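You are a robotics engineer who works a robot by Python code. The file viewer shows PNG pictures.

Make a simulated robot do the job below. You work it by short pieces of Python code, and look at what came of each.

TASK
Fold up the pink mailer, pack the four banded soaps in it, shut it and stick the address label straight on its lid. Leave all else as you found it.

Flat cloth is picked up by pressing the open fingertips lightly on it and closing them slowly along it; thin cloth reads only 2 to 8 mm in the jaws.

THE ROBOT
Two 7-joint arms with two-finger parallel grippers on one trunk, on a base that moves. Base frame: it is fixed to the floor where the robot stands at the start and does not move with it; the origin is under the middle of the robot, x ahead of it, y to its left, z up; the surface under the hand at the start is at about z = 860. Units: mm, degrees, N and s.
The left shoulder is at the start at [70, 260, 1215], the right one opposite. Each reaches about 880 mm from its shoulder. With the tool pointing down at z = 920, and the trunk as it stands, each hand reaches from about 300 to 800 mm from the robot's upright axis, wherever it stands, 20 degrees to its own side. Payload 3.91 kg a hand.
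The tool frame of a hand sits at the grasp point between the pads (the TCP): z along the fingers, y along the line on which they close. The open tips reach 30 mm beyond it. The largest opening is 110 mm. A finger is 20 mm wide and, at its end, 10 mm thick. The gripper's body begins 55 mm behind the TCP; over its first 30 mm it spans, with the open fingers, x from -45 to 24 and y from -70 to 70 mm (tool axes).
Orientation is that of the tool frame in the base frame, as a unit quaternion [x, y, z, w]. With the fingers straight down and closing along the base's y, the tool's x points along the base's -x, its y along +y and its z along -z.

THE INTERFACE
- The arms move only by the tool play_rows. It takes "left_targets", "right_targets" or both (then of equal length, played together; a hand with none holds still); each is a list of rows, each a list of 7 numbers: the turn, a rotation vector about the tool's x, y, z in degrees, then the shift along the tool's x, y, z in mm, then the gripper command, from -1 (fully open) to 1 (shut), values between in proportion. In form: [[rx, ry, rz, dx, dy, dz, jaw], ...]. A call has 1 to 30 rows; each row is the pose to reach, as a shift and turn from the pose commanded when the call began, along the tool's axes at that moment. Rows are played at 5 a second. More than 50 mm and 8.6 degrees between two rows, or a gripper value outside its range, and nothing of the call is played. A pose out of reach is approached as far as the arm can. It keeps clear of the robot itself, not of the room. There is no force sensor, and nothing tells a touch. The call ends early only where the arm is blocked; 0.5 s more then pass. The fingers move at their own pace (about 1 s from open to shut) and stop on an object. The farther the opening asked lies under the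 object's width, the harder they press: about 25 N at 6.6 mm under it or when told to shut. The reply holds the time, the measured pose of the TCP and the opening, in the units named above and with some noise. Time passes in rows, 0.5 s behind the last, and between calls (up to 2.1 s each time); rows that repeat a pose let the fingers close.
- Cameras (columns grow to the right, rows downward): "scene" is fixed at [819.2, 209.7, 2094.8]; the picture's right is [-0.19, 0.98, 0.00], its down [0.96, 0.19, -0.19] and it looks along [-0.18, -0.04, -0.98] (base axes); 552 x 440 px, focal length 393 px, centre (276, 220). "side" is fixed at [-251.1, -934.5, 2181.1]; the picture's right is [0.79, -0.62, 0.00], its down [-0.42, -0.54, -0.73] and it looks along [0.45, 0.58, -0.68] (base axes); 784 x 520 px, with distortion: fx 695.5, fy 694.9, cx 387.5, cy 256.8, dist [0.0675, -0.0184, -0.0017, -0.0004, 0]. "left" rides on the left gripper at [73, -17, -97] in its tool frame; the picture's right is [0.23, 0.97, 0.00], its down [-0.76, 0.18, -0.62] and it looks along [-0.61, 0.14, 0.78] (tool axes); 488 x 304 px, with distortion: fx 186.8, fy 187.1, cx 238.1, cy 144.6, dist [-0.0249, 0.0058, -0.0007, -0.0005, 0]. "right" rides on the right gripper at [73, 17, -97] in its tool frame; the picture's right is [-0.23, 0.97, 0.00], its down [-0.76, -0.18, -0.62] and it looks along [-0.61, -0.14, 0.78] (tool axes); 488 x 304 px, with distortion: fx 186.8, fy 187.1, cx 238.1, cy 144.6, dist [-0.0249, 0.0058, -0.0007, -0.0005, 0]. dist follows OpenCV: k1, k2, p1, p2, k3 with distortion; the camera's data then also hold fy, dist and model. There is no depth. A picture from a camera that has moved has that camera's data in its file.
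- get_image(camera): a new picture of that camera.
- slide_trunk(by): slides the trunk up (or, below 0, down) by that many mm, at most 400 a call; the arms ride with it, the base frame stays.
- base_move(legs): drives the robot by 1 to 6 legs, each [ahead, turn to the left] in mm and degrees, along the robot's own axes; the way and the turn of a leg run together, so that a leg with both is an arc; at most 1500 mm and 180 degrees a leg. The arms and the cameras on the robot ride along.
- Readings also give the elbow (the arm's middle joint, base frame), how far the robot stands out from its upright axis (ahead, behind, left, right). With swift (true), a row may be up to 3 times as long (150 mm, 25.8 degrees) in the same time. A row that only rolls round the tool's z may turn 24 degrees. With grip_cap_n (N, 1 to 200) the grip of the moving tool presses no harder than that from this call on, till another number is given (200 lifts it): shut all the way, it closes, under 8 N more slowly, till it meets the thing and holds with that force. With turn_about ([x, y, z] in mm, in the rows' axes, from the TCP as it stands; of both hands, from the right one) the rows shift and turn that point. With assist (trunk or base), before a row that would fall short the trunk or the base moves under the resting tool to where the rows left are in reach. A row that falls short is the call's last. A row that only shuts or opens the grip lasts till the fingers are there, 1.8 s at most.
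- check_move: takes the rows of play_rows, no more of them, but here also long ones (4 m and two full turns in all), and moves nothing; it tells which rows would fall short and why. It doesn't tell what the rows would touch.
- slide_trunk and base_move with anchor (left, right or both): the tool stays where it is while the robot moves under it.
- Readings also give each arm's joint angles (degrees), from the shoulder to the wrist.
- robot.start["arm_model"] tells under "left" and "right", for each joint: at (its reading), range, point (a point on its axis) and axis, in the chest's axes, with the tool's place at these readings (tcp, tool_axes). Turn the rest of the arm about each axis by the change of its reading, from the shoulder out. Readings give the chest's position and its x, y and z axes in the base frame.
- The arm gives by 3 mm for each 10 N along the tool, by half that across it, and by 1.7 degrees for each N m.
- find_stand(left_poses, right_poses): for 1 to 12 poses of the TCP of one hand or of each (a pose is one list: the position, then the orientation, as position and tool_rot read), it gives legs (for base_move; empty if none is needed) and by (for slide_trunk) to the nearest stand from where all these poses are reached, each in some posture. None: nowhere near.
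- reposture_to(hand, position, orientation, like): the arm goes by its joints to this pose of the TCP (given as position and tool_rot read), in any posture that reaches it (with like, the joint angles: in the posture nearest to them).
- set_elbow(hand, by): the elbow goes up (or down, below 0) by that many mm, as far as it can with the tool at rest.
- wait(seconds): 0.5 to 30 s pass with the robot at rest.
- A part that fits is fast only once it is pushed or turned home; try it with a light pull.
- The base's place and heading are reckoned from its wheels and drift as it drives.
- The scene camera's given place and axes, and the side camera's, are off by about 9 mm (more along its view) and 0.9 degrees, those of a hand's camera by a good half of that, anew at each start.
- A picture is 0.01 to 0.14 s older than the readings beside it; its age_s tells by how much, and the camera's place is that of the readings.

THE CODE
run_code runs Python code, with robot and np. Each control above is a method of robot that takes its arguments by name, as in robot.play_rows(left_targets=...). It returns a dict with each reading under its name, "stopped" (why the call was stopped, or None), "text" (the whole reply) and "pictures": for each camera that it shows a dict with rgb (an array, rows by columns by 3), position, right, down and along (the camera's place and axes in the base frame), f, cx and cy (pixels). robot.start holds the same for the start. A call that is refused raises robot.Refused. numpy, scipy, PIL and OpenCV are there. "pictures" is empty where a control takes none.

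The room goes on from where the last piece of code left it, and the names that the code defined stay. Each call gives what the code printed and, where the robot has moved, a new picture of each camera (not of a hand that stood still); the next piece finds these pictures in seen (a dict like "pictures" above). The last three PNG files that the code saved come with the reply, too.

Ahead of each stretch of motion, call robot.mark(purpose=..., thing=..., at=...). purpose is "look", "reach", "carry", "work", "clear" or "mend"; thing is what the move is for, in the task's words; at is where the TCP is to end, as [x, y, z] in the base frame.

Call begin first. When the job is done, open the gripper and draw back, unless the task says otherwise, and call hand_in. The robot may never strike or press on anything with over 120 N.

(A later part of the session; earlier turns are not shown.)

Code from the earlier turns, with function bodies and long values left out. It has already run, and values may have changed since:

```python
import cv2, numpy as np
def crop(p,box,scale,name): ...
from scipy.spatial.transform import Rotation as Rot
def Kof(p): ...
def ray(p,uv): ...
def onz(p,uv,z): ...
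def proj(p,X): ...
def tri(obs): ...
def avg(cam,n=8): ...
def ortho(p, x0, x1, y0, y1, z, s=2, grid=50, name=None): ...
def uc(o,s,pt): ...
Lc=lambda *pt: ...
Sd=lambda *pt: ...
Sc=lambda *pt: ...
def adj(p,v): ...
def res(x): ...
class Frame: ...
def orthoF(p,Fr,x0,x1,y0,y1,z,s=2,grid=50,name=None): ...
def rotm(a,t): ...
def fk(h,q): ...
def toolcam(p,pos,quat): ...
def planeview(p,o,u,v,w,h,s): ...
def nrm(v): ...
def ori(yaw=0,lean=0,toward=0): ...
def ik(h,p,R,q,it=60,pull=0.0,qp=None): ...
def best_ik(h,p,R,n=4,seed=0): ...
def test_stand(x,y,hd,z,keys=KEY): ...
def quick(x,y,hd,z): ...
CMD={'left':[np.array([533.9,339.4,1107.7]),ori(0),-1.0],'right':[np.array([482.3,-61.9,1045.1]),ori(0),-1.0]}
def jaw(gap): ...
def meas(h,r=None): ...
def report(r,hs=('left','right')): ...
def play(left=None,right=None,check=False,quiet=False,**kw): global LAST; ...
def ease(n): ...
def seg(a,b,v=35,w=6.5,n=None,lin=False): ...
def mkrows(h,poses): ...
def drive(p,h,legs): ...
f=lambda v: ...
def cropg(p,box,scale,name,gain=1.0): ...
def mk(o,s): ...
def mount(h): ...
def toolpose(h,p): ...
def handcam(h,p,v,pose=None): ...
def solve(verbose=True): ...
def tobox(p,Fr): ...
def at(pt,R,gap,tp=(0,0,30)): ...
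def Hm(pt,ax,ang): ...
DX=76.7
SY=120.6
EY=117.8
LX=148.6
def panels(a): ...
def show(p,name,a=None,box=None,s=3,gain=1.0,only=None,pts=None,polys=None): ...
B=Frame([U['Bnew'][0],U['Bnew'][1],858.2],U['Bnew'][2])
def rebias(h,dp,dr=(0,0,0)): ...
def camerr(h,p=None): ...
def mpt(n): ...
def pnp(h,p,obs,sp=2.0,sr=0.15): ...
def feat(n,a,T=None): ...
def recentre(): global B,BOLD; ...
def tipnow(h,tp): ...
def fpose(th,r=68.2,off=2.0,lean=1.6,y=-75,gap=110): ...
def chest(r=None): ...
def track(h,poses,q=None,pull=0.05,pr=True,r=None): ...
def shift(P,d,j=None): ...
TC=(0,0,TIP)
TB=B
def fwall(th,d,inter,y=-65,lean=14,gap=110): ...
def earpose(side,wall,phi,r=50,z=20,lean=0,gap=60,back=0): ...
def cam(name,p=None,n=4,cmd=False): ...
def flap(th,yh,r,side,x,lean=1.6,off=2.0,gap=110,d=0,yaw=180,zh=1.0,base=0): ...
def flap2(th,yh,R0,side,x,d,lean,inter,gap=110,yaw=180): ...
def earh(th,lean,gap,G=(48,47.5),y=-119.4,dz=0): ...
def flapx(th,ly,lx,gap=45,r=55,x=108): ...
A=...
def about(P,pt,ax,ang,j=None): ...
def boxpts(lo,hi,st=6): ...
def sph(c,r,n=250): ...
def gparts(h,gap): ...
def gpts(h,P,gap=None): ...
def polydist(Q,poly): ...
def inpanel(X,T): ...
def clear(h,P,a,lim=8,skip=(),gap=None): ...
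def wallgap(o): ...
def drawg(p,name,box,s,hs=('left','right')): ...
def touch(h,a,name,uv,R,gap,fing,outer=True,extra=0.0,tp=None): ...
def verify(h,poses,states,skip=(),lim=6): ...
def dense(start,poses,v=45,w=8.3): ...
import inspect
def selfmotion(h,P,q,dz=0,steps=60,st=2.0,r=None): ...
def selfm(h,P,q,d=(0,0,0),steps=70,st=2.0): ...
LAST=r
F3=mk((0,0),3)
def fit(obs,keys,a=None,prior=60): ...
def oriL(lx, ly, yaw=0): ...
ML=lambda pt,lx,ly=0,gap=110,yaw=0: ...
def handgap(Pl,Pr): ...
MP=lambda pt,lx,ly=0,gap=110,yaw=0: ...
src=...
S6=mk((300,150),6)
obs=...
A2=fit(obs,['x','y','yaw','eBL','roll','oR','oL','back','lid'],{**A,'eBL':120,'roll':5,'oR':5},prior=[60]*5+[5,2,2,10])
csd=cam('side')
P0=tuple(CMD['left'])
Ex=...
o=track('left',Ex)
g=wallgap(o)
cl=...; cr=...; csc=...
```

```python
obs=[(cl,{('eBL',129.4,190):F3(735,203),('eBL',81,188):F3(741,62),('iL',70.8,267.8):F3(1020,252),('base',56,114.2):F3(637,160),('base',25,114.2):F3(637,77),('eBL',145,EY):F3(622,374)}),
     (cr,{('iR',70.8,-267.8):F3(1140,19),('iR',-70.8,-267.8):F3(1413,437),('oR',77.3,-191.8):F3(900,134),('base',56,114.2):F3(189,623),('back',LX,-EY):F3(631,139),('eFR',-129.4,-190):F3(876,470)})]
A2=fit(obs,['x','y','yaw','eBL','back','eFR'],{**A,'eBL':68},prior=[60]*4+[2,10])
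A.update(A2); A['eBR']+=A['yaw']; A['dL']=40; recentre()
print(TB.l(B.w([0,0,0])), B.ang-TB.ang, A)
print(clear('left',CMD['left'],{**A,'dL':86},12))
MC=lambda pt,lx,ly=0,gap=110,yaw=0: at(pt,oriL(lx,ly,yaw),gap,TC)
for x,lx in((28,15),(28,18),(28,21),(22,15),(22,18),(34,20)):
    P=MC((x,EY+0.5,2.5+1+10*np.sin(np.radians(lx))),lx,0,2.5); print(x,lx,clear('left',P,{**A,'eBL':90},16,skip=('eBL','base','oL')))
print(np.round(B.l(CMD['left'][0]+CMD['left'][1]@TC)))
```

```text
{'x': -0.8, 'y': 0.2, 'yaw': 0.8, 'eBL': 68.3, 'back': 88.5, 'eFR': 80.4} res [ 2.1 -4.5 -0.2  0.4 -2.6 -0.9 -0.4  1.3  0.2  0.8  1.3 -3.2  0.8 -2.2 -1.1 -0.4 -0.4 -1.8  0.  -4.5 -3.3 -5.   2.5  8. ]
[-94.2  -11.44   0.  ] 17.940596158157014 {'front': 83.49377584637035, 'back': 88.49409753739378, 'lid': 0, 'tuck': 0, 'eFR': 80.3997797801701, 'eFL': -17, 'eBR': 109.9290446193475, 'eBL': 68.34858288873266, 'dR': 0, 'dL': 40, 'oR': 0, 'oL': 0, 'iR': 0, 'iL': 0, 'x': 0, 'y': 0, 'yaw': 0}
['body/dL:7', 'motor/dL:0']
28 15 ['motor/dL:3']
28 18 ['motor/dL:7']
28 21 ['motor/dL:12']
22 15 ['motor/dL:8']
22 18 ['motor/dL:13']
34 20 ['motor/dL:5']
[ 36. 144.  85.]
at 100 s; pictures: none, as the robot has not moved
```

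```python
Dn=[MC((32,157,82),30,-2,104,-5),MC((27,162,70),29,-1,96,-6),MC((25,154,48),26,0,84,-5),MC((25,140,24),22,0,70,-3),MC((25,127,10),20,0,58,-1)]
for P in Dn: print([ (d,[c for c in clear('left',P,{**A,'dL':d},12)]) for d in (80,65,52,40)])
o=track('left',Dn); g=wallgap(o); print(g,[round(TB.l(B.w(x[2][3]))[1]) for x in o],[round(x[0][6]) for x in o],TB.l(LAST['left_elbow']))
```

```text
[(80, ['motor/dL:1']), (65, ['motor/dL:1']), (52, ['motor/dL:8']), (40, [])]
[(80, ['motor/dL:7']), (65, ['motor/dL:5']), (52, ['motor/dL:11']), (40, [])]
[(80, ['motor/dL:2']), (65, ['motor/dL:0']), (52, ['motor/dL:7']), (40, [])]
[(80, ['motor/dL:1']), (65, ['motor/dL:0']), (52, ['motor/dL:3']), (40, ['motor/dL:10'])]
[(80, ['motor/dL:0', 'neck/dL:12', 'f+/eBL:10', 'f+/oL:5', 'f-/base:5']), (65, ['motor/dL:0', 'f+/eBL:10', 'f+/oL:5', 'f-/base:5']), (52, ['motor/dL:5', 'f+/eBL:10', 'f+/oL:5', 'f-/base:5']), (40, ['motor/dL:12', 'f+/eBL:10', 'f+/oL:5', 'f-/base:5'])]
left maxerr 0.0 min margin [80. 46. 30. 29. 25. 74. 18.] end q [  78.   23. -109.  102.  -59.  -34.  150.] elbow [-134.  342.  381.] max elbow y 376
[3, 181, 207] [293, 302, 298, 284, 273] [154, 150, 148, 149, 150] [-316.65  279.73  460.4 ]
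at 100 s; pictures: none, as the robot has not moved
```

```python
Dn=[MC((24,154,82),25,-2,104,-6),MC((12,160,68),20,-1,96,-7),MC((13,153,46),19,0,84,-6),MC((20,140,24),20,0,70,-3),MC((25,128,12),20,0,58,-1)]
for P in Dn: print([ (d,[c for c in clear('left',P,{**A,'dL':d},12)]) for d in (70,55,40)])
Dd=dense(CMD['left'],Dn)
o=track('left',Dd); g=wallgap(o); print(g,[round(TB.l(B.w(x[2][3]))[1]) for x in o])
if min(g)>5:
    robot.mark(purpose='reach',thing='back left ear of the pink mailer',at=[float(v) for v in Dd[-1][0]])
    r=play(left=Dd); camerr('left')
    cl=cam('left'); show(cl,'cl.png',A,None,3); cr=cam('right'); show(cr,'cr.png',A,None,3); csc=cam('scene'); show(csc,'csc.png',A,(300,150,552,320),6)
```

```text
[(70, ['motor/dL:0']), (55, ['motor/dL:5']), (40, [])]
[(70, ['motor/dL:3']), (55, ['motor/dL:9']), (40, [])]
[(70, ['motor/dL:1']), (55, ['motor/dL:4']), (40, [])]
[(70, ['motor/dL:0']), (55, ['motor/dL:3']), (40, ['motor/dL:12'])]
[(70, ['motor/dL:0', 'f+/eBL:11', 'f+/oL:7', 'f-/base:7']), (55, ['motor/dL:3', 'f+/eBL:11', 'f+/oL:7', 'f-/base:7']), (40, ['motor/dL:11', 'f+/eBL:11', 'f+/oL:7', 'f-/base:7'])]
left maxerr 0.0 min margin [79. 46. 30. 30. 24. 81. 17.] end q [  78.   23. -110.  102.  -59.  -34.  151.] elbow [-133.  342.  385.] max elbow y 365
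[11, 184, 204] [288, 294, 291, 282, 273]
t 101.6 stopped None chest z 1332.7
left box [ 11.52 126.52  40.4 ] err [-2.37 -1.48 -2.14] rot [-0.47  0.16  0.2 ] gap 58.7 
    q [82.5, 20.8, -118.6, 102.9, -51.8, -31.6, 153.7] elbow [-124.  332.  411.]
right box [ 19.63 -99.35  58.6 ] err [-0.23  0.15  6.13] rot [-0.02  0.85 -0.06] gap 2.2 
    q [88.6, -19.7, -139.9, 100.1, -78.7, -28.0, 68.3] elbow [ -26. -140.  442.]
left camerr [-3.15 -1.33 -1.78] [-0.37  0.18  0.21]
at 102 s; pictures: scene, left, side, cl.png, cr.png, csc.png
```

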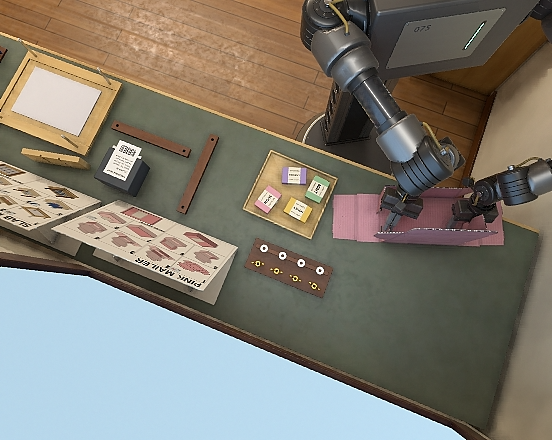

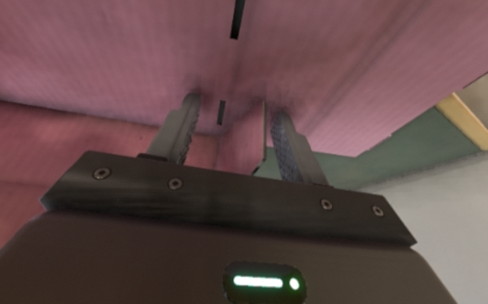

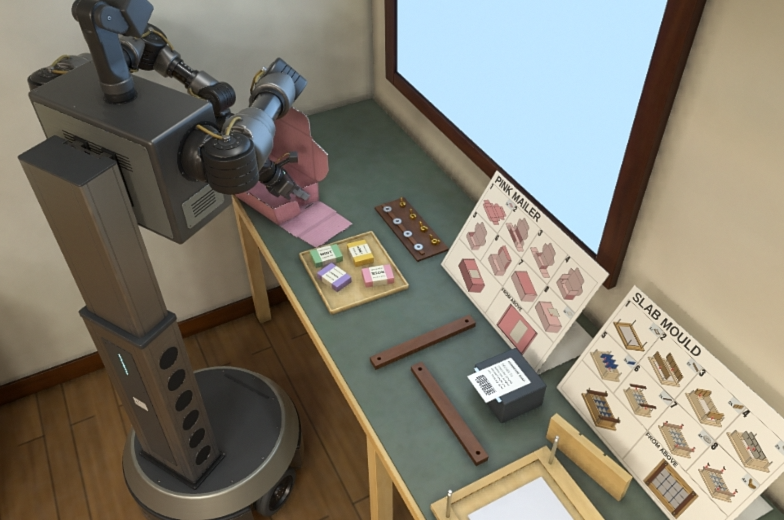

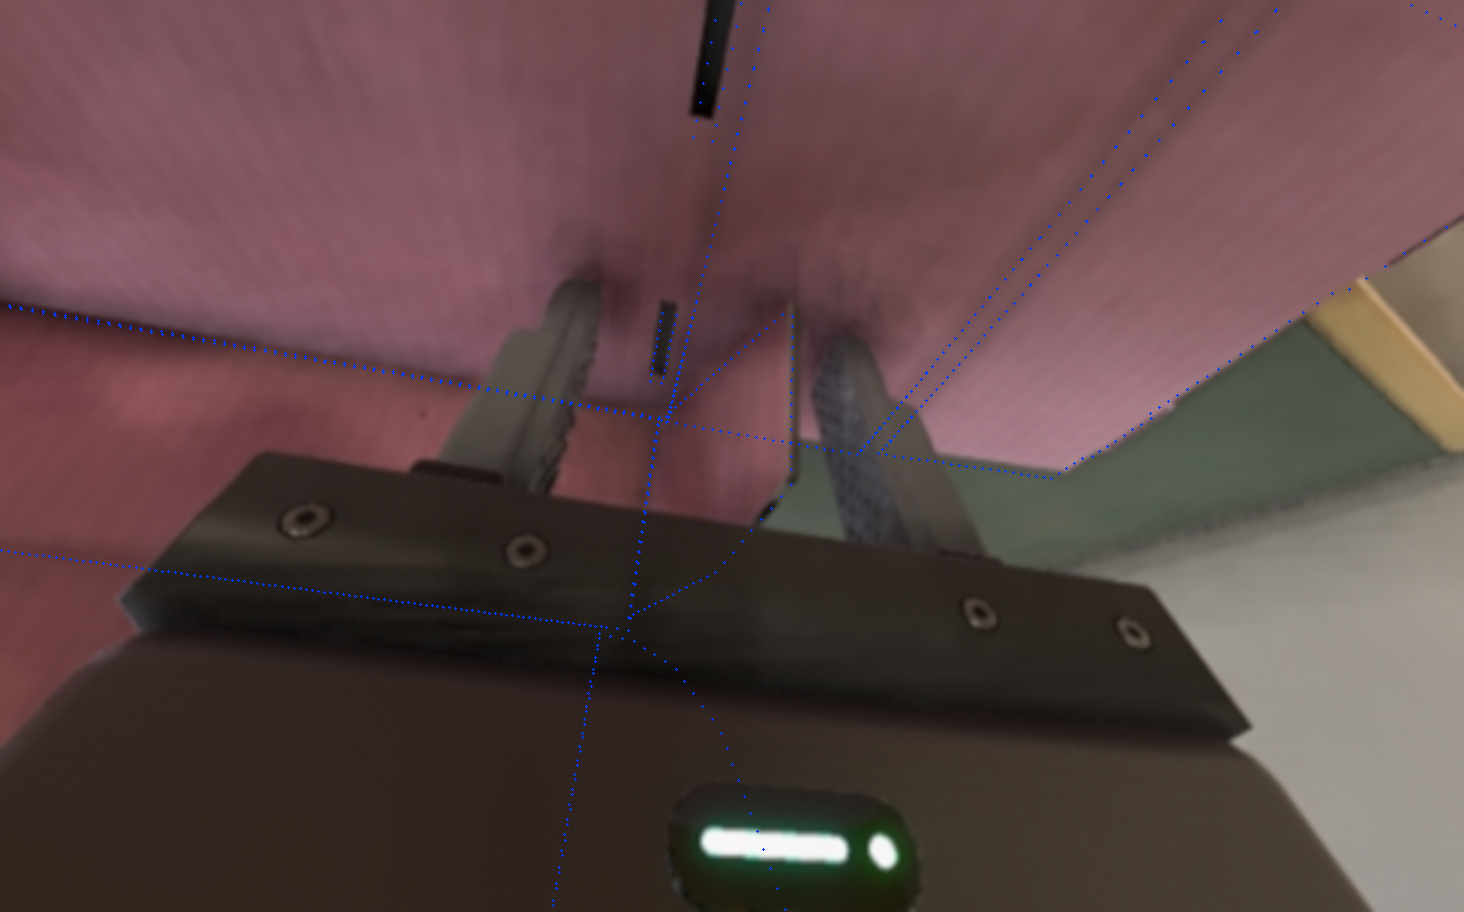

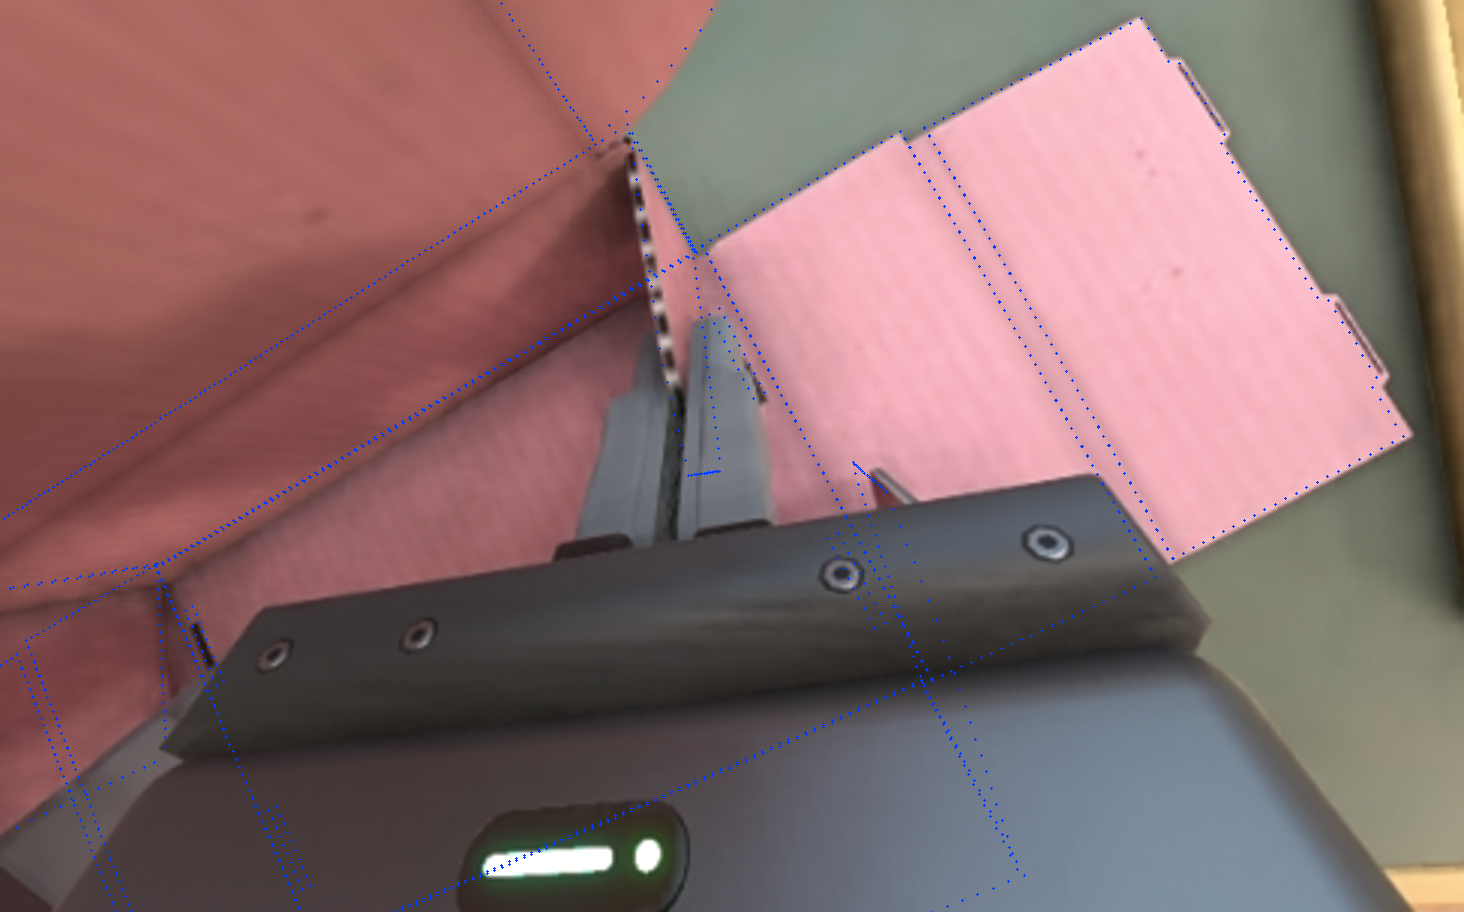

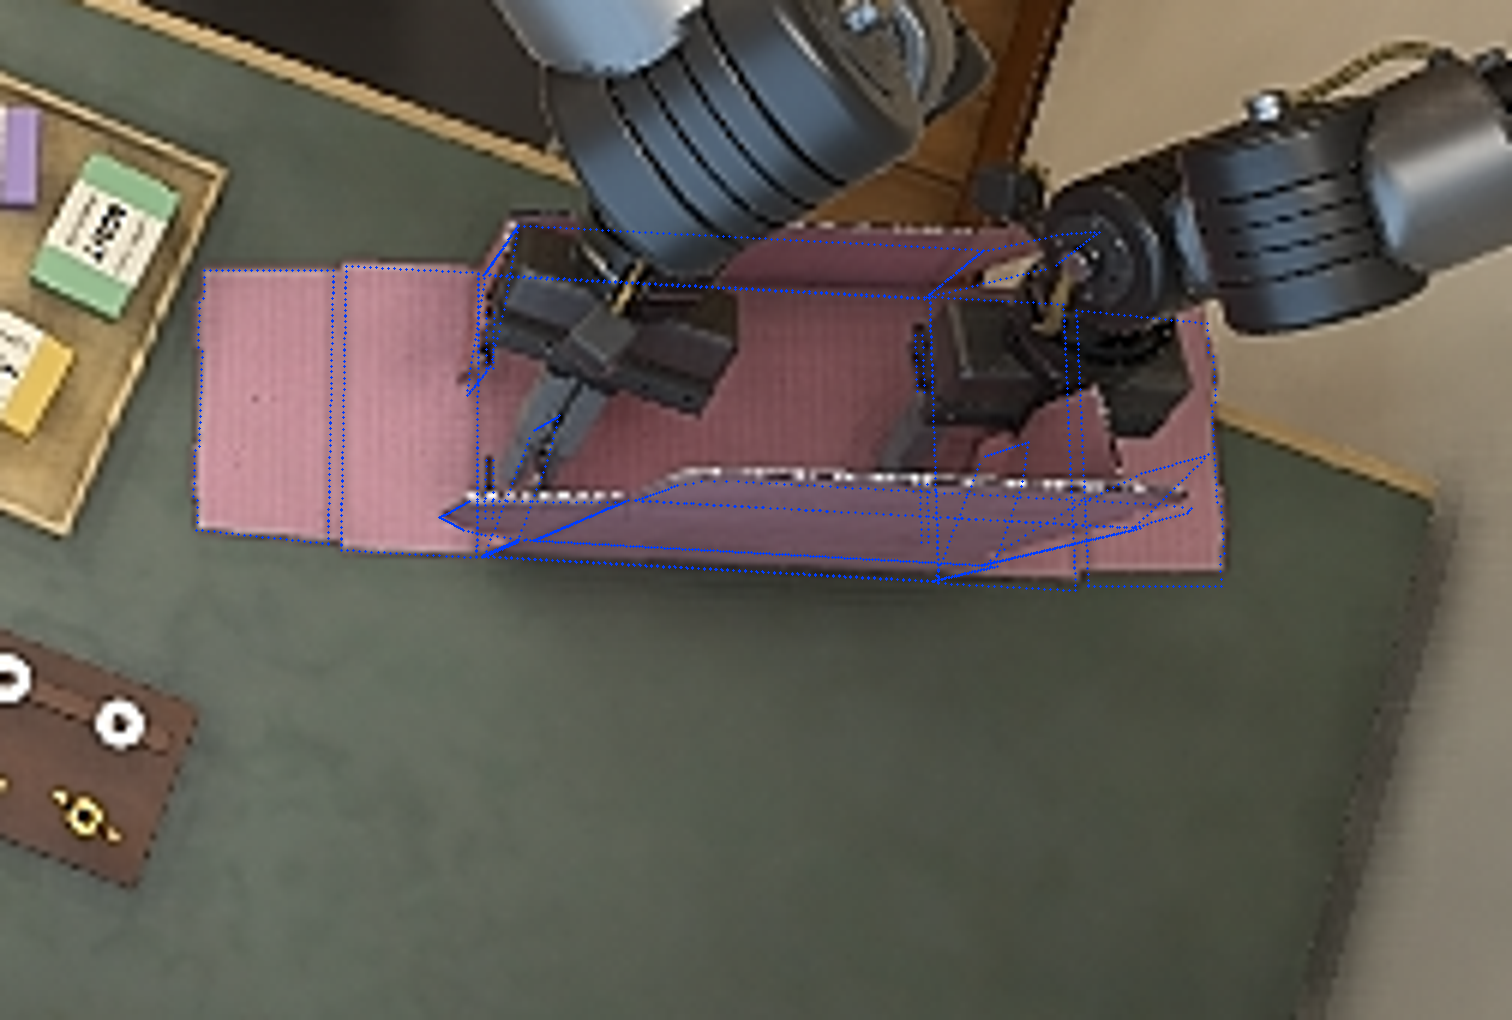

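```python
rebias('left',(-2.3,-0.9,-1.8),(-0.4,0.1,0.15))
A['dL']=100
Pp=MC((25,EY+0.6,7.4),20,0,-1)
Cl=[MC((25,122,9),20,0,30),Pp,Pp]
piv=(DX,-EY,0)
Sw=[about(Pp,piv,(0,0,1),-15*s) for s in ease(6)]
o=track('left',Cl+Sw); g=wallgap(o); print(g)
robot.mark(purpose='reach',thing='back left ear of the pink mailer',at=[float(v) for v in Pp[0]])
r=play(left=Cl,grip_cap_n=200)
print(r['left_finger_gap'])
if r['left_finger_gap']<4.5:
    robot.mark(purpose='mend',thing='pink mailer',at=[float(v) for v in Sw[-1][0]])
    r=play(left=Sw); camerr('left'); camerr('right')
    c=np.array(piv)+rotm([0,0,1],np.radians(-15))@(-np.array(piv))
    A.update(x=c[0],y=c[1],yaw=-15,eBL=90,eBR=A['eBR']-15); recentre()
cl=cam('left'); show(cl,'cl.png',A,None,3); cr=cam('right'); show(cr,'cr.png',A,None,3); csc=cam('scene'); show(csc,'csc.png',A,(300,150,552,320),6)
```

```text
left maxerr 0.0 min margin [90. 44. 31. 42. 27. 81. 19.] end q [  75.   22. -104.   87.  -52.  -24.  121.] elbow [-133.  334.  373.] max elbow y 339
[35, 162, 193]
t 102.5 stopped None chest z 1331.4
left box [ 13.27 116.81  40.3 ] err [-0.61 -1.59  2.36] rot [ 0.15 -0.09  0.24] gap 2.5 
    q [82.1, 19.2, -118.1, 101.9, -52.9, -31.9, 155.5] elbow [-117.  321.  410.]
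right box [ 19.76 -99.87  58.4 ] err [-0.1  -0.37  5.93] rot [0.04 0.84 0.09] gap 2.2 
    q [88.6, -19.8, -140.0, 99.9, -78.8, -28.0, 68.4] elbow [ -26. -141.  441.]
2.5
t 104.1 stopped None chest z 1328.1
left box [ 76.95 125.6   41.1 ] err [-0.2  -1.01  3.16] rot [ 0.14  0.13 -0.37] gap 2.3 
    q [84.0, 18.7, -119.7, 88.8, -42.9, -18.1, 129.2] elbow [-113.  322.  416.]
right box [ 19.39 -99.62  58.4 ] err [-0.47 -0.12  5.93] rot [ 0.28  0.52 -0.05] gap 2.2 
    q [89.0, -19.7, -139.6, 100.5, -79.0, -28.0, 68.8] elbow [ -24. -143.  441.]
left camerr [-1.21  0.51  2.36] [ 0.03  0.1  -0.38]
right camerr [-0.63 -1.02  5.76] [ 0.37  0.67 -0.05]
at 104 s; pictures: scene, left, side, cl.png, cr.png, csc.png
```

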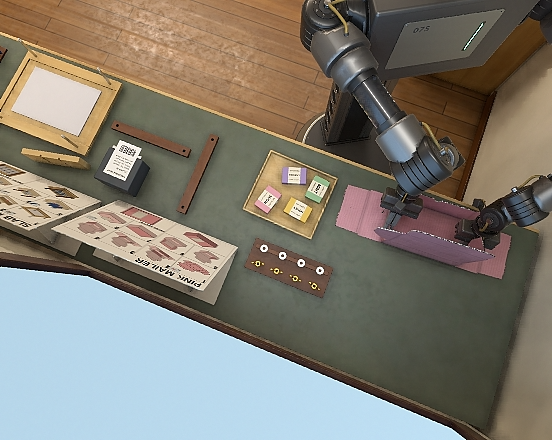

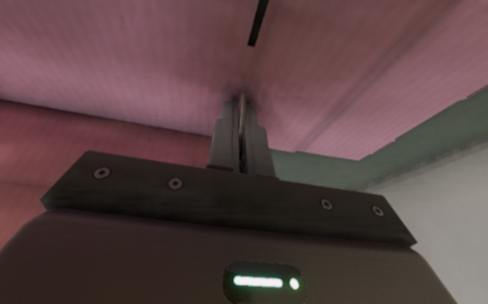

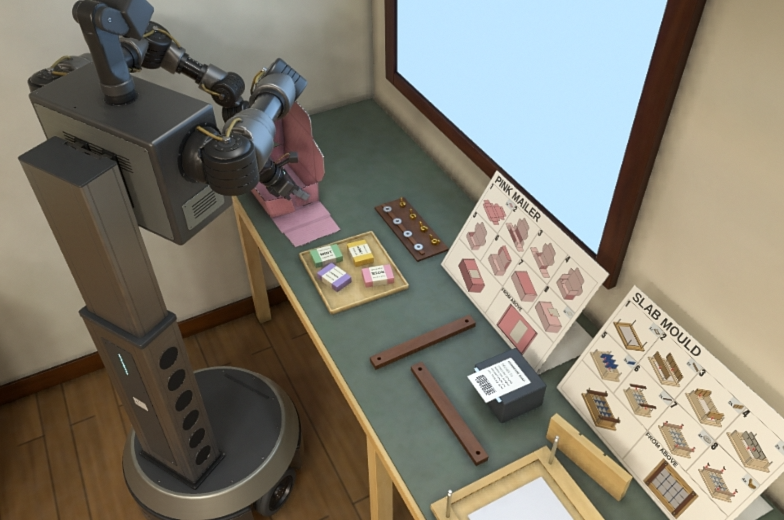

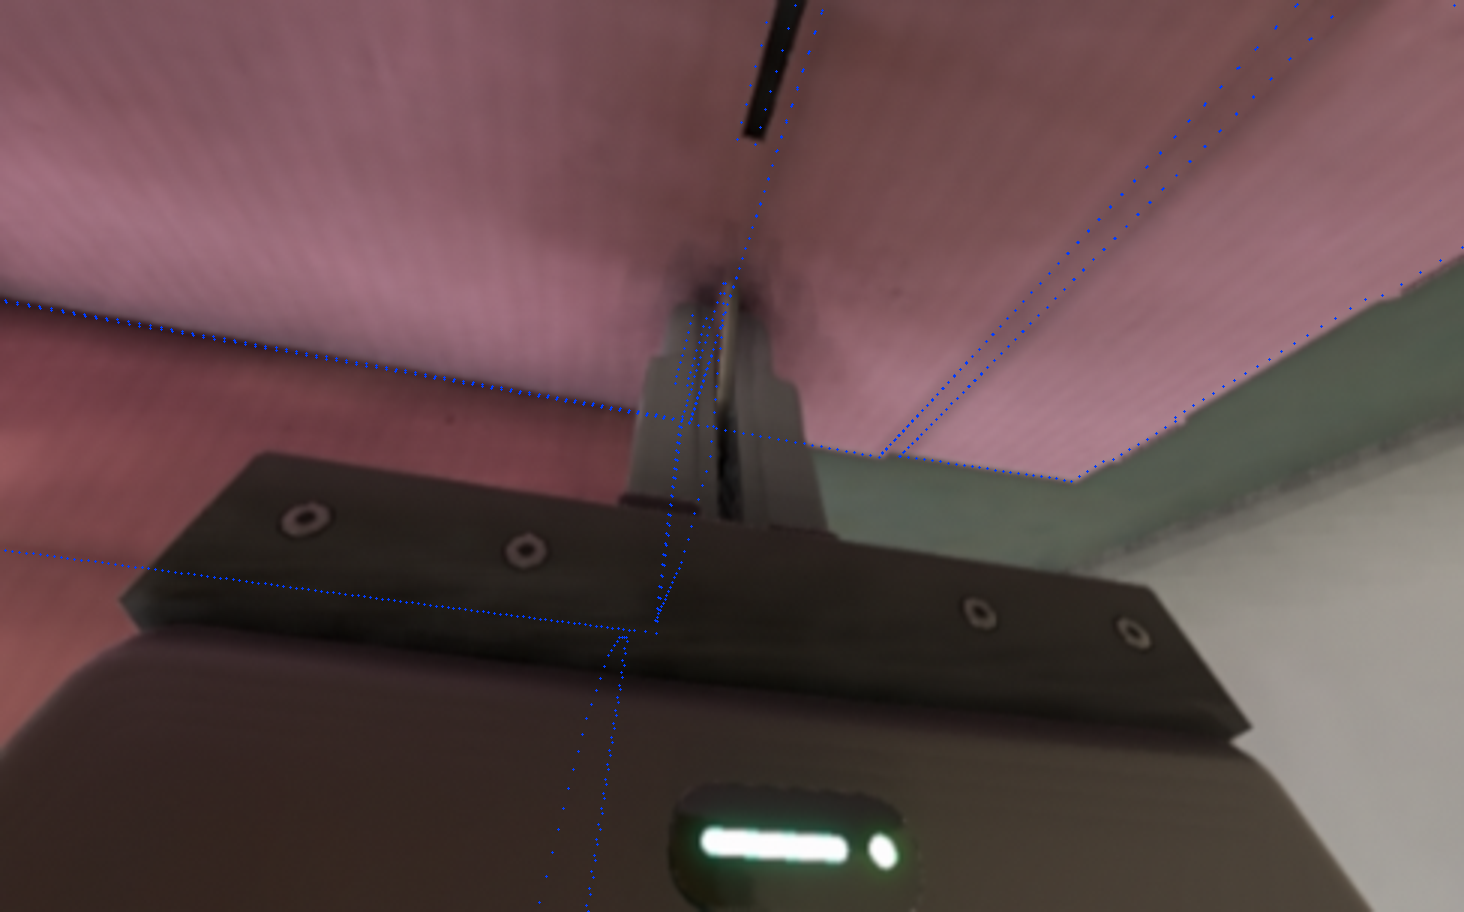

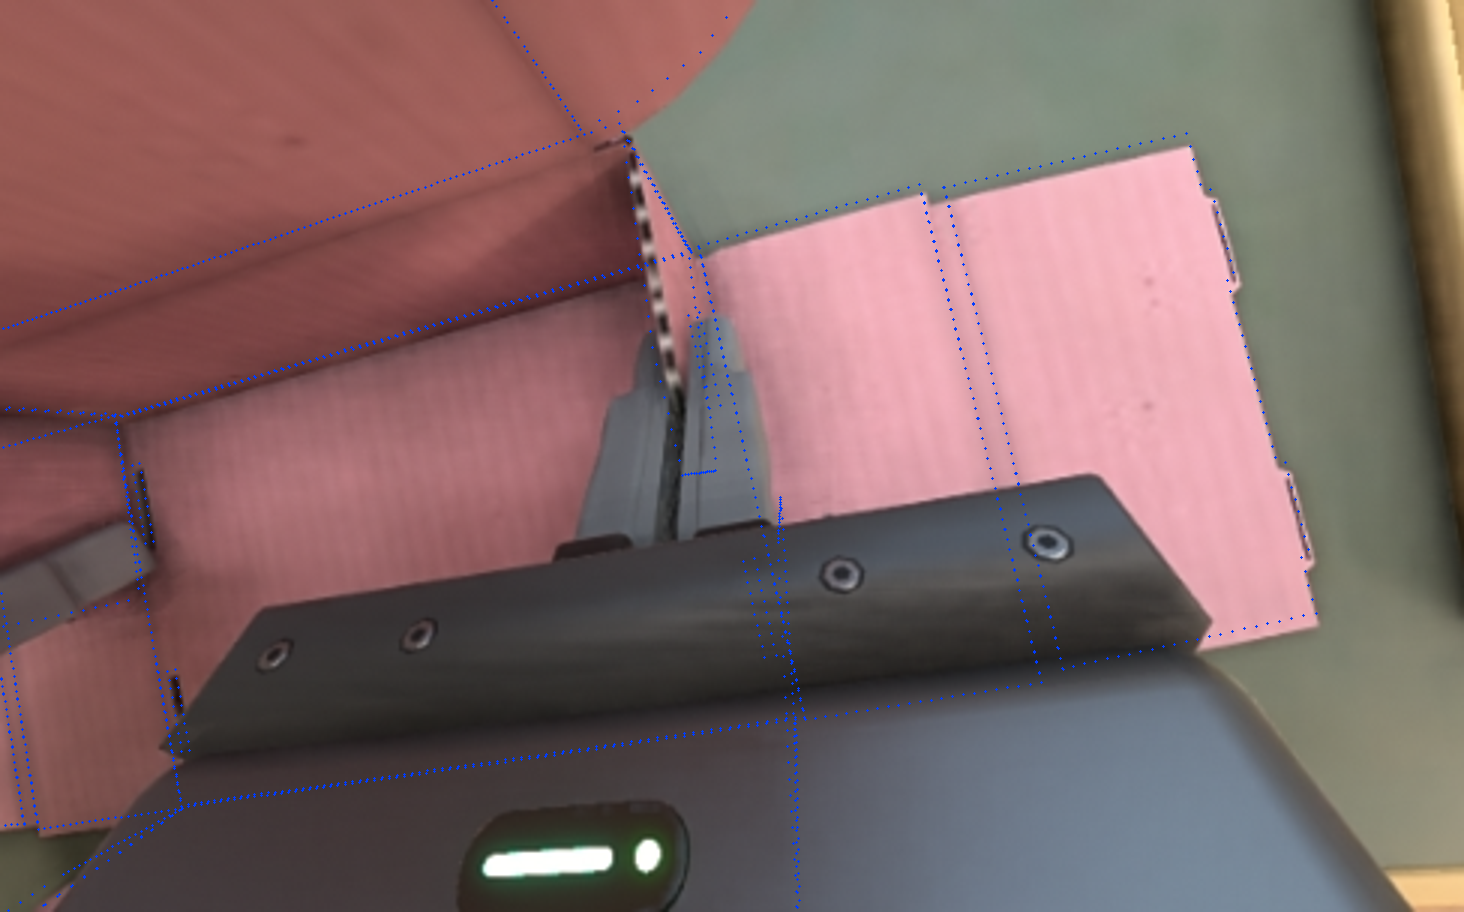

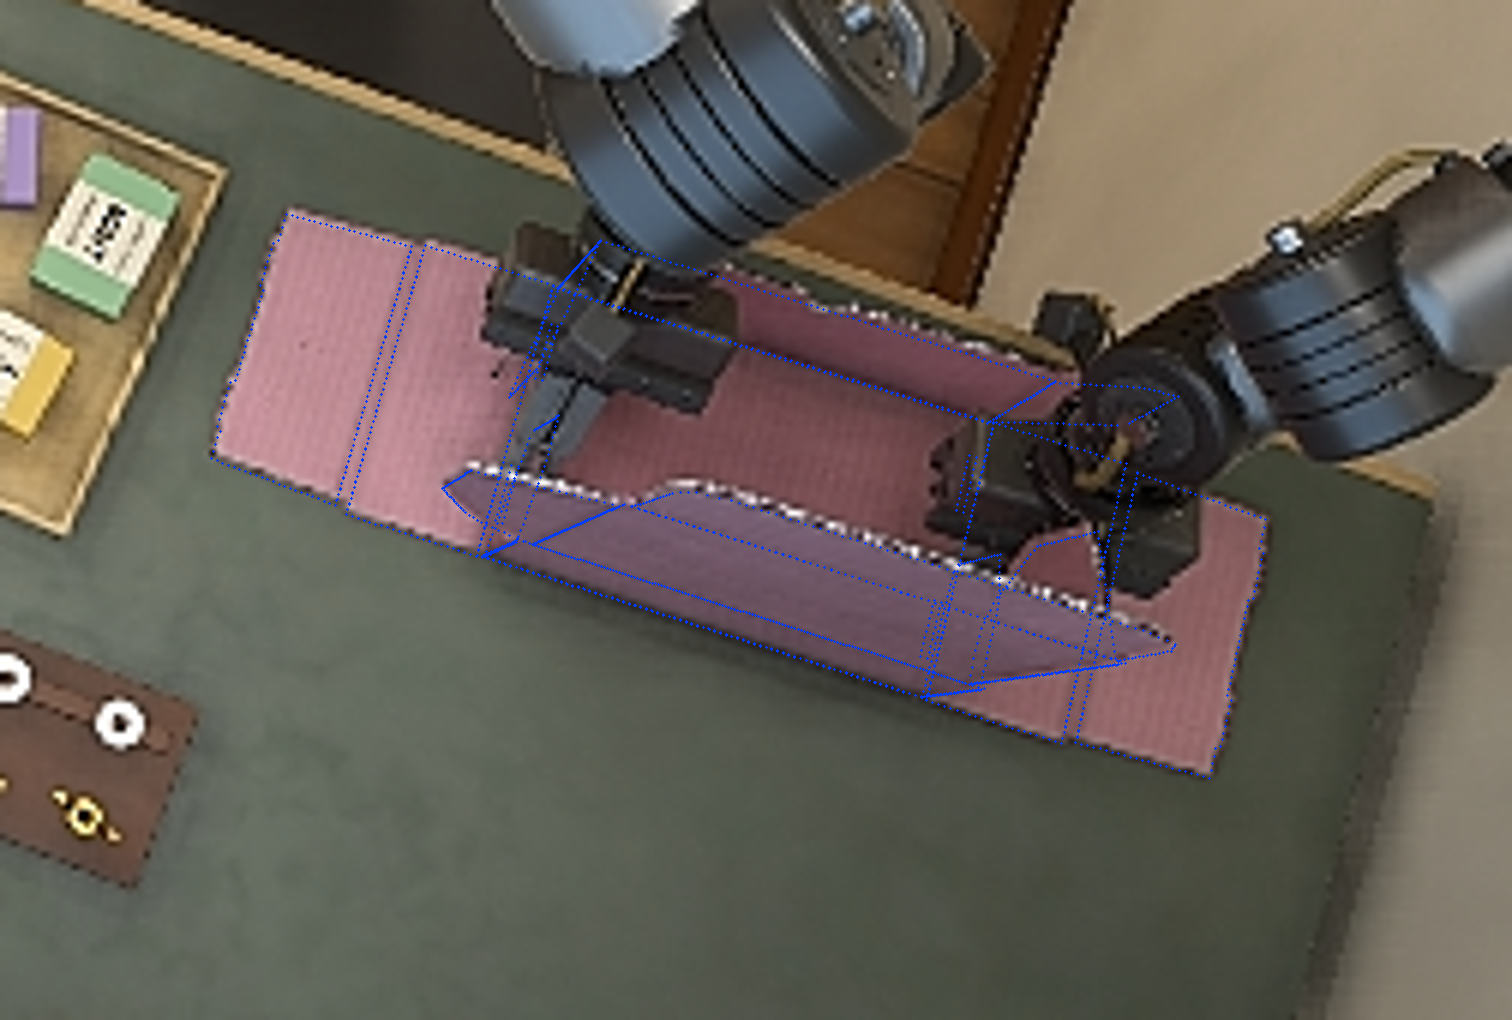

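```python
print(TB.l(B.w([0,0,0])), B.ang-TB.ang)
def oriR(lx,ly,yaw=0):  # lean lx toward the robot, ly toward -y (outward on the right)
    return rotm([1,0,0],np.radians(ly))@rotm([0,-1,0],np.radians(lx))@ori(yaw)
print(np.round(oriR(20,0)-ori(0,20,180),3).max(), np.round(oriR(0,20)-ori(0,20,-90),3).max())
RC=lambda pt,lx,ly=0,gap=110,yaw=0: at(pt,oriR(lx,ly,yaw),gap,TC)
P0=tuple(CMD['right']); print(B.l(P0[0]+P0[1]@TC), np.round(B.R.T@P0[1],2))
L0=tuple(CMD['left']); Lp=shift(about(L0,(DX,0,1),(0,-1,0),2),(0,0,-5))
un=shift(P0,(0,0,6)); op=shift(un,(0,0,0),jaw(26))
W1=[shift(P0,(0,0,3)),un,op,op,op]
Lw=seg(L0,Lp,n=3)
up=[RC((30,-123,50),40,0,26,176),RC((10,-126,72),35,0,26,174),RC((-10,-138,88),28,0,20,172),RC((-22,-158,96),21,2,12,170),RC((-26,-180,100),14,5,4,168)]
ro=[RC((-26+20*s,-180-100*s,100-12*s),14,5,0,168*(1-s)) for s in np.arange(1,9)/8]
dn=[RC((-4,-287,72),9,11,0,0),RC((-2,-290,54),4,17.5,0,0),RC((0,-289,38),0,24,0,0),RC((0,-286,26),0,31,0,0),RC((0,-282,20),0,35,0,0)]
Rp=W1+up+ro+dn
a={**A,'eBR':78}
for i,P in enumerate(Rp[5:]):
    c=clear('right',P,a,12); 
    if c: print(i,c)
st=[np.degrees(Rot.from_matrix(b[1]@a_[1].T).magnitude()) for a_,b in zip([P0]+Rp[:-1],Rp)]; print(np.round(st,1))
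o=track('right',Rp); play(right=Rp,check=True);
```

```text
[-67.58  13.83   0.  ] 2.940596158157015
0.0 0.0
[  38.36 -115.8    27.94] [[ 0.75 -0.04  0.66]
 [-0.03 -1.   -0.03]
 [ 0.66  0.   -0.75]]
0 ['f+/eBR:1']
[ 0.   0.   0.   0.   0.   3.1  5.4  7.3  7.8  8.1 21.  21.  21.  21.  21.  21.  21.  21.   7.8  8.2  7.6  7.   4. ]
right maxerr 141.3 min margin [61.  4.  0.  0.  1. 63.  0.] end q [ 33.  62. -67. 125. -40. -24. 151.] elbow [  -5. -688.  307.] max elbow y -170
right hand would fall short: row 16, 17, 18, 19, 20, 21 (row 16: joint 3, 7 at its end (1 is at the shoulder); short by 10.0 mm and 18.0 degrees; another posture of the arm reaches the last pose; with assist the robot looks for a place from which the rows are in reach)
at 104 s; pictures: scene, side
```

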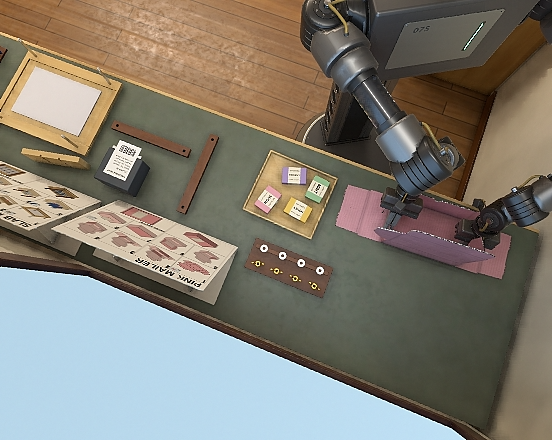

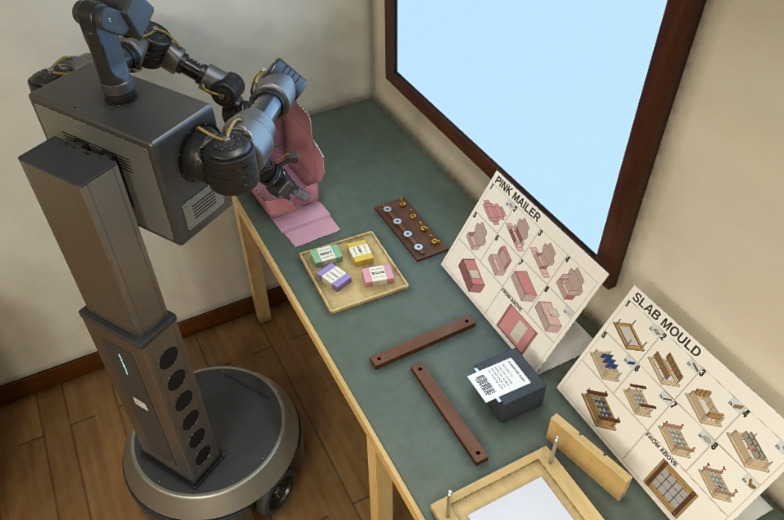

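```python
up=[RC((30,-121,50),40,0,26,179),RC((10,-124,72),35,0,26,181),RC((-10,-136,88),28,0,20,183),RC((-22,-158,96),21,2,12,185),RC((-26,-180,100),14,5,4,187)]
ro=[RC((-26+20*s,-180-100*s,100-12*s),14,5,0,187+173*s) for s in np.arange(1,9)/8]
Rp=W1+up+ro+dn
for i,P in enumerate(Rp[5:]):
    c=clear('right',P,a,14); 
    if c: print(i,c)
st=[np.degrees(Rot.from_matrix(b[1]@a_[1].T).magnitude()) for a_,b in zip([P0]+Rp[:-1],Rp)]; print(np.round(st,1))
later=[RC((0,-230,60),0,45,0),RC((0,-150,60),0,50,0),RC((0,-100,90),0,50,70),RC((0,-90,65),0,15,60),RC((0,-117,20),0,0,10)]
o=track('right',Rp+dense(Rp[-1],later)); print([np.round(x[0]).astype(int).tolist() for x in o[22::3]]); print([np.round(x[2][3]).astype(int).tolist() for x in o[22::3]])
r=robot.check_move(right_targets=mkrows('right',Rp+later)); print(r['text'])
print([handgap(Lp,P) for P in later[2:]])
```

```text
0 ['f+/eBR:0']
1 ['f+/eBR:13']
[ 0.   0.   0.   0.   0.   2.   5.4  7.3  7.3  7.6 21.6 21.6 21.6 21.6 21.6 21.6 21.6 21.6  7.8  8.2  7.6  7.   4. ]
right maxerr 1578.7 min margin [ 0.  0.  0.  0.  0. 22.  0.] end q [  95.    1. -134.   99.  -46.   -1. -147.] elbow [  70. -270.  482.] max elbow y -170
[[-66, 147, -64, 144, 72, -12, -172], [124, 147, -46, 144, -80, 17, -172], [-12, 25, 128, 144, -84, 93, -172], [102, 14, -144, 117, -12, -23, -157], [98, 4, -135, 105, -39, -6, -146]]
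[[96, -532, 581], [-391, -780, 319], [-253, -661, 149], [101, -351, 520], [79, -289, 504]]
right hand would fall short: row 21, 22, 23, 24, 25, 26, 27 (row 21: joint 7 at its end (1 is at the shoulder); short by 16.0 mm and 9.0 degrees; another posture of the arm reaches the last pose; with assist the robot looks for a place from which the rows are in reach)
[(133, 'body', 'f+'), (114, 'body', 'f+'), (121, 'body', 'body')]
at 104 s; pictures: scene, side
```

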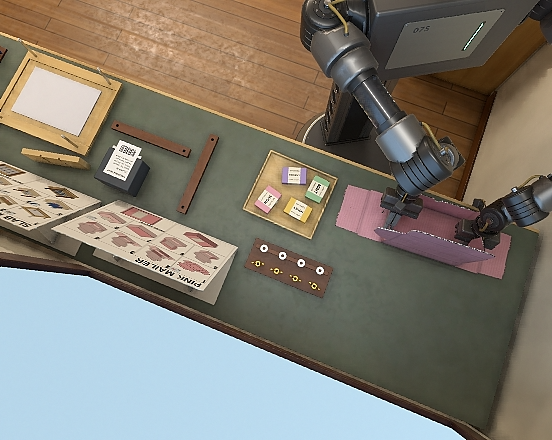

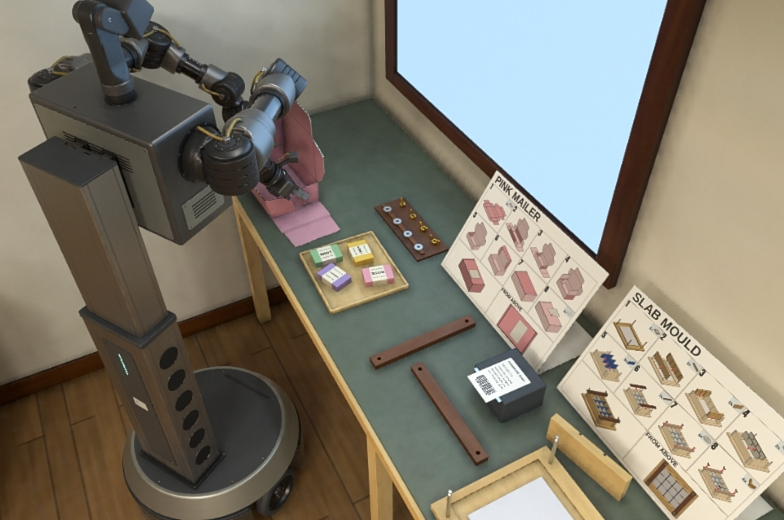

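```python
X0,LXR=-10,10
RR=lambda y,z,ly,gap=0,tp=None: at((X0,y,z),oriR(LXR,ly,180),gap,TC if tp is None else tp)
up=[RC((30,-121,50),40,0,26,178),RC((10,-124,72),35,0,26,179),RC((-8,-138,88),29,4,20,180),RC((-16,-168,92),23,9,12,180),RC((-16,-206,86),18,14,4,180),RC((-13,-245,74),13,20,0,180),RC((X0,-276,58),10,26,0,180),RR(-288,38,32),RR(-283,20,35)]
Rp=W1+up
for i,P in enumerate(Rp[5:]):
    c=clear('right',P,a,14); 
    if c: print(i,c)
st=[np.degrees(Rot.from_matrix(b[1]@a_[1].T).magnitude()) for a_,b in zip([P0]+Rp[:-1],Rp)]; print(np.round(st,1))
later=[RR(-255,15,35),RR(-230,60,42),RR(-190,75,50),RR(-150,55,50),RR(-100,90,50,70),RR(-95,80,30,60),RR(-90,65,15,60),RR(-117,15,0,10)]
for P in later: print(clear('right',P,a,25,skip=('base','oR','iR','sR','eBR','eFR')))
o=track('right',Rp+dense(Rp[-1],later)); print([np.round(x[0]).astype(int).tolist() for x in o[13::3]]); print([np.round(x[2][3]).astype(int).tolist() for x in o[13::3]])
r=robot.check_move(right_targets=mkrows('right',Rp+later)); print(r['text'])
```

```text
0 ['f+/eBR:0']
1 ['f+/eBR:13']
[0.  0.  0.  0.  0.  2.  5.1 7.  7.8 7.1 7.8 6.7 6.  3. ]
[]
[]
[]
[]
[]
[]
['cam/dR:20']
['cam/dR:17']
right maxerr 0.0 min margin [71.  4.  8.  5.  1. 66. 99.] end q [  81.    4. -113.  101.  -74.  -21.   35.] elbow [  72. -286.  400.] max elbow y -170
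[[52, 63, -104, 131, -11, -41, -35], [52, 59, -99, 133, -11, -42, -32], [51, 46, -95, 126, -8, -44, -31], [70, 31, -98, 125, -46, -48, 10], [82, 13, -105, 113, -71, -31, 36]]
[[24, -675, 341], [35, -654, 332], [52, -577, 288], [100, -464, 348], [94, -334, 408]]
every row is in reach
at 104 s; pictures: scene, side
```

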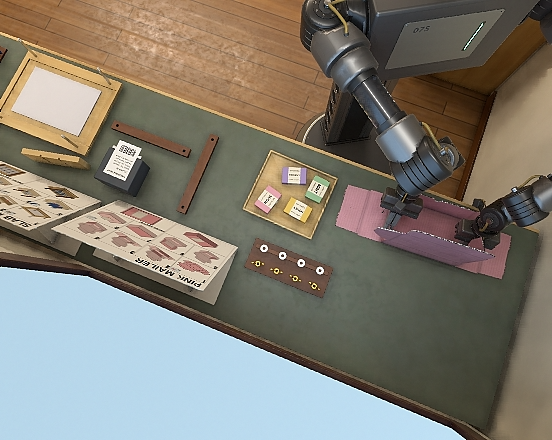

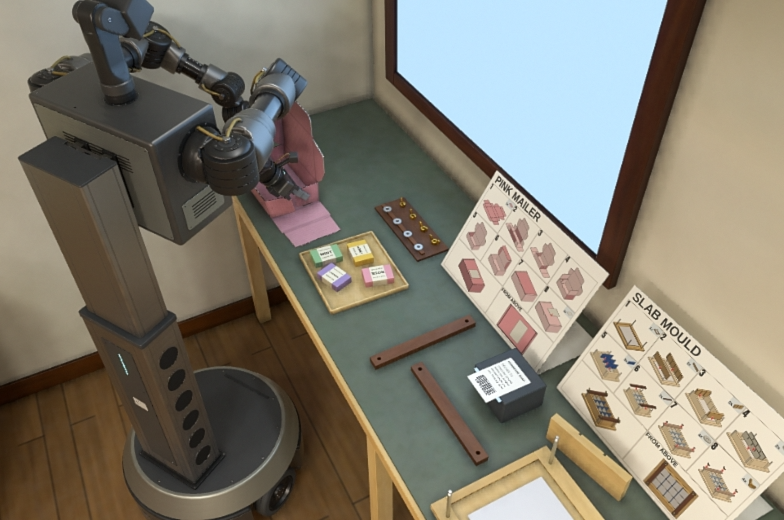

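```python
op=shift(un,(0,-3,0),jaw(36))
W1=[shift(P0,(0,0,3)),un,op,op]
up=[RC((30,-123,50),40,0,36,178),RC((10,-126,72),35,0,36,179),RC((-8,-138,88),29,4,28,180),RC((-16,-168,92),23,9,16,180),RC((-16,-206,88),18,14,4,180),RC((-13,-245,78),13,20,0,180),RC((X0,-278,62),10,26,0,180),RR(-291,42,32),RR(-292,30,35)]
Lr=[about(Lp,(0,SY,0),(1,0,0),-4.5*s) for s in ease(4)]
Lseq=Lw+[Lp]*6+Lr
robot.mark(purpose='reach',thing='right side flap of the pink mailer',at=[float(v) for v in up[-1][0]])
r=play(left=Lseq,right=W1+up); camerr('left'); camerr('right')
A.update(eBR=78,back=90.5); Ar={**A,'roll':-4.5,'oL':4.5}
cl=cam('left'); show(cl,'cl.png',Ar,None,3); cr=cam('right'); show(cr,'cr.png',Ar,None,3); csd=cam('side'); show(csd,'csd.png',Ar,(220,90,400,280),6)
```

```text
t 107.3 stopped None chest z 1333.7
left box [ 13.55 121.16  37.9 ] err [0.92 0.34 7.1 ] rot [ 0.65 -0.92  0.03] gap 2.5 
    q [81.8, 21.8, -119.0, 88.9, -37.1, -18.1, 125.7] elbow [-235.  270.  411.]
right box [ -15.37 -310.16   63.  ] err [0.27 0.2  6.78] rot [ 0.06  0.95 -0.12] gap 0.1 
    q [61.2, 64.0, -114.8, 133.0, -8.1, -39.4, -32.9] elbow [  37. -674.  370.]
left camerr [-0.04 -1.    6.35] [ 0.75 -0.9   0.05]
right camerr [0.2  0.05 6.53] [ 0.05  0.99 -0.06]
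at 107 s; pictures: scene, right, left, side, cl.png, cr.png, csd.png
```

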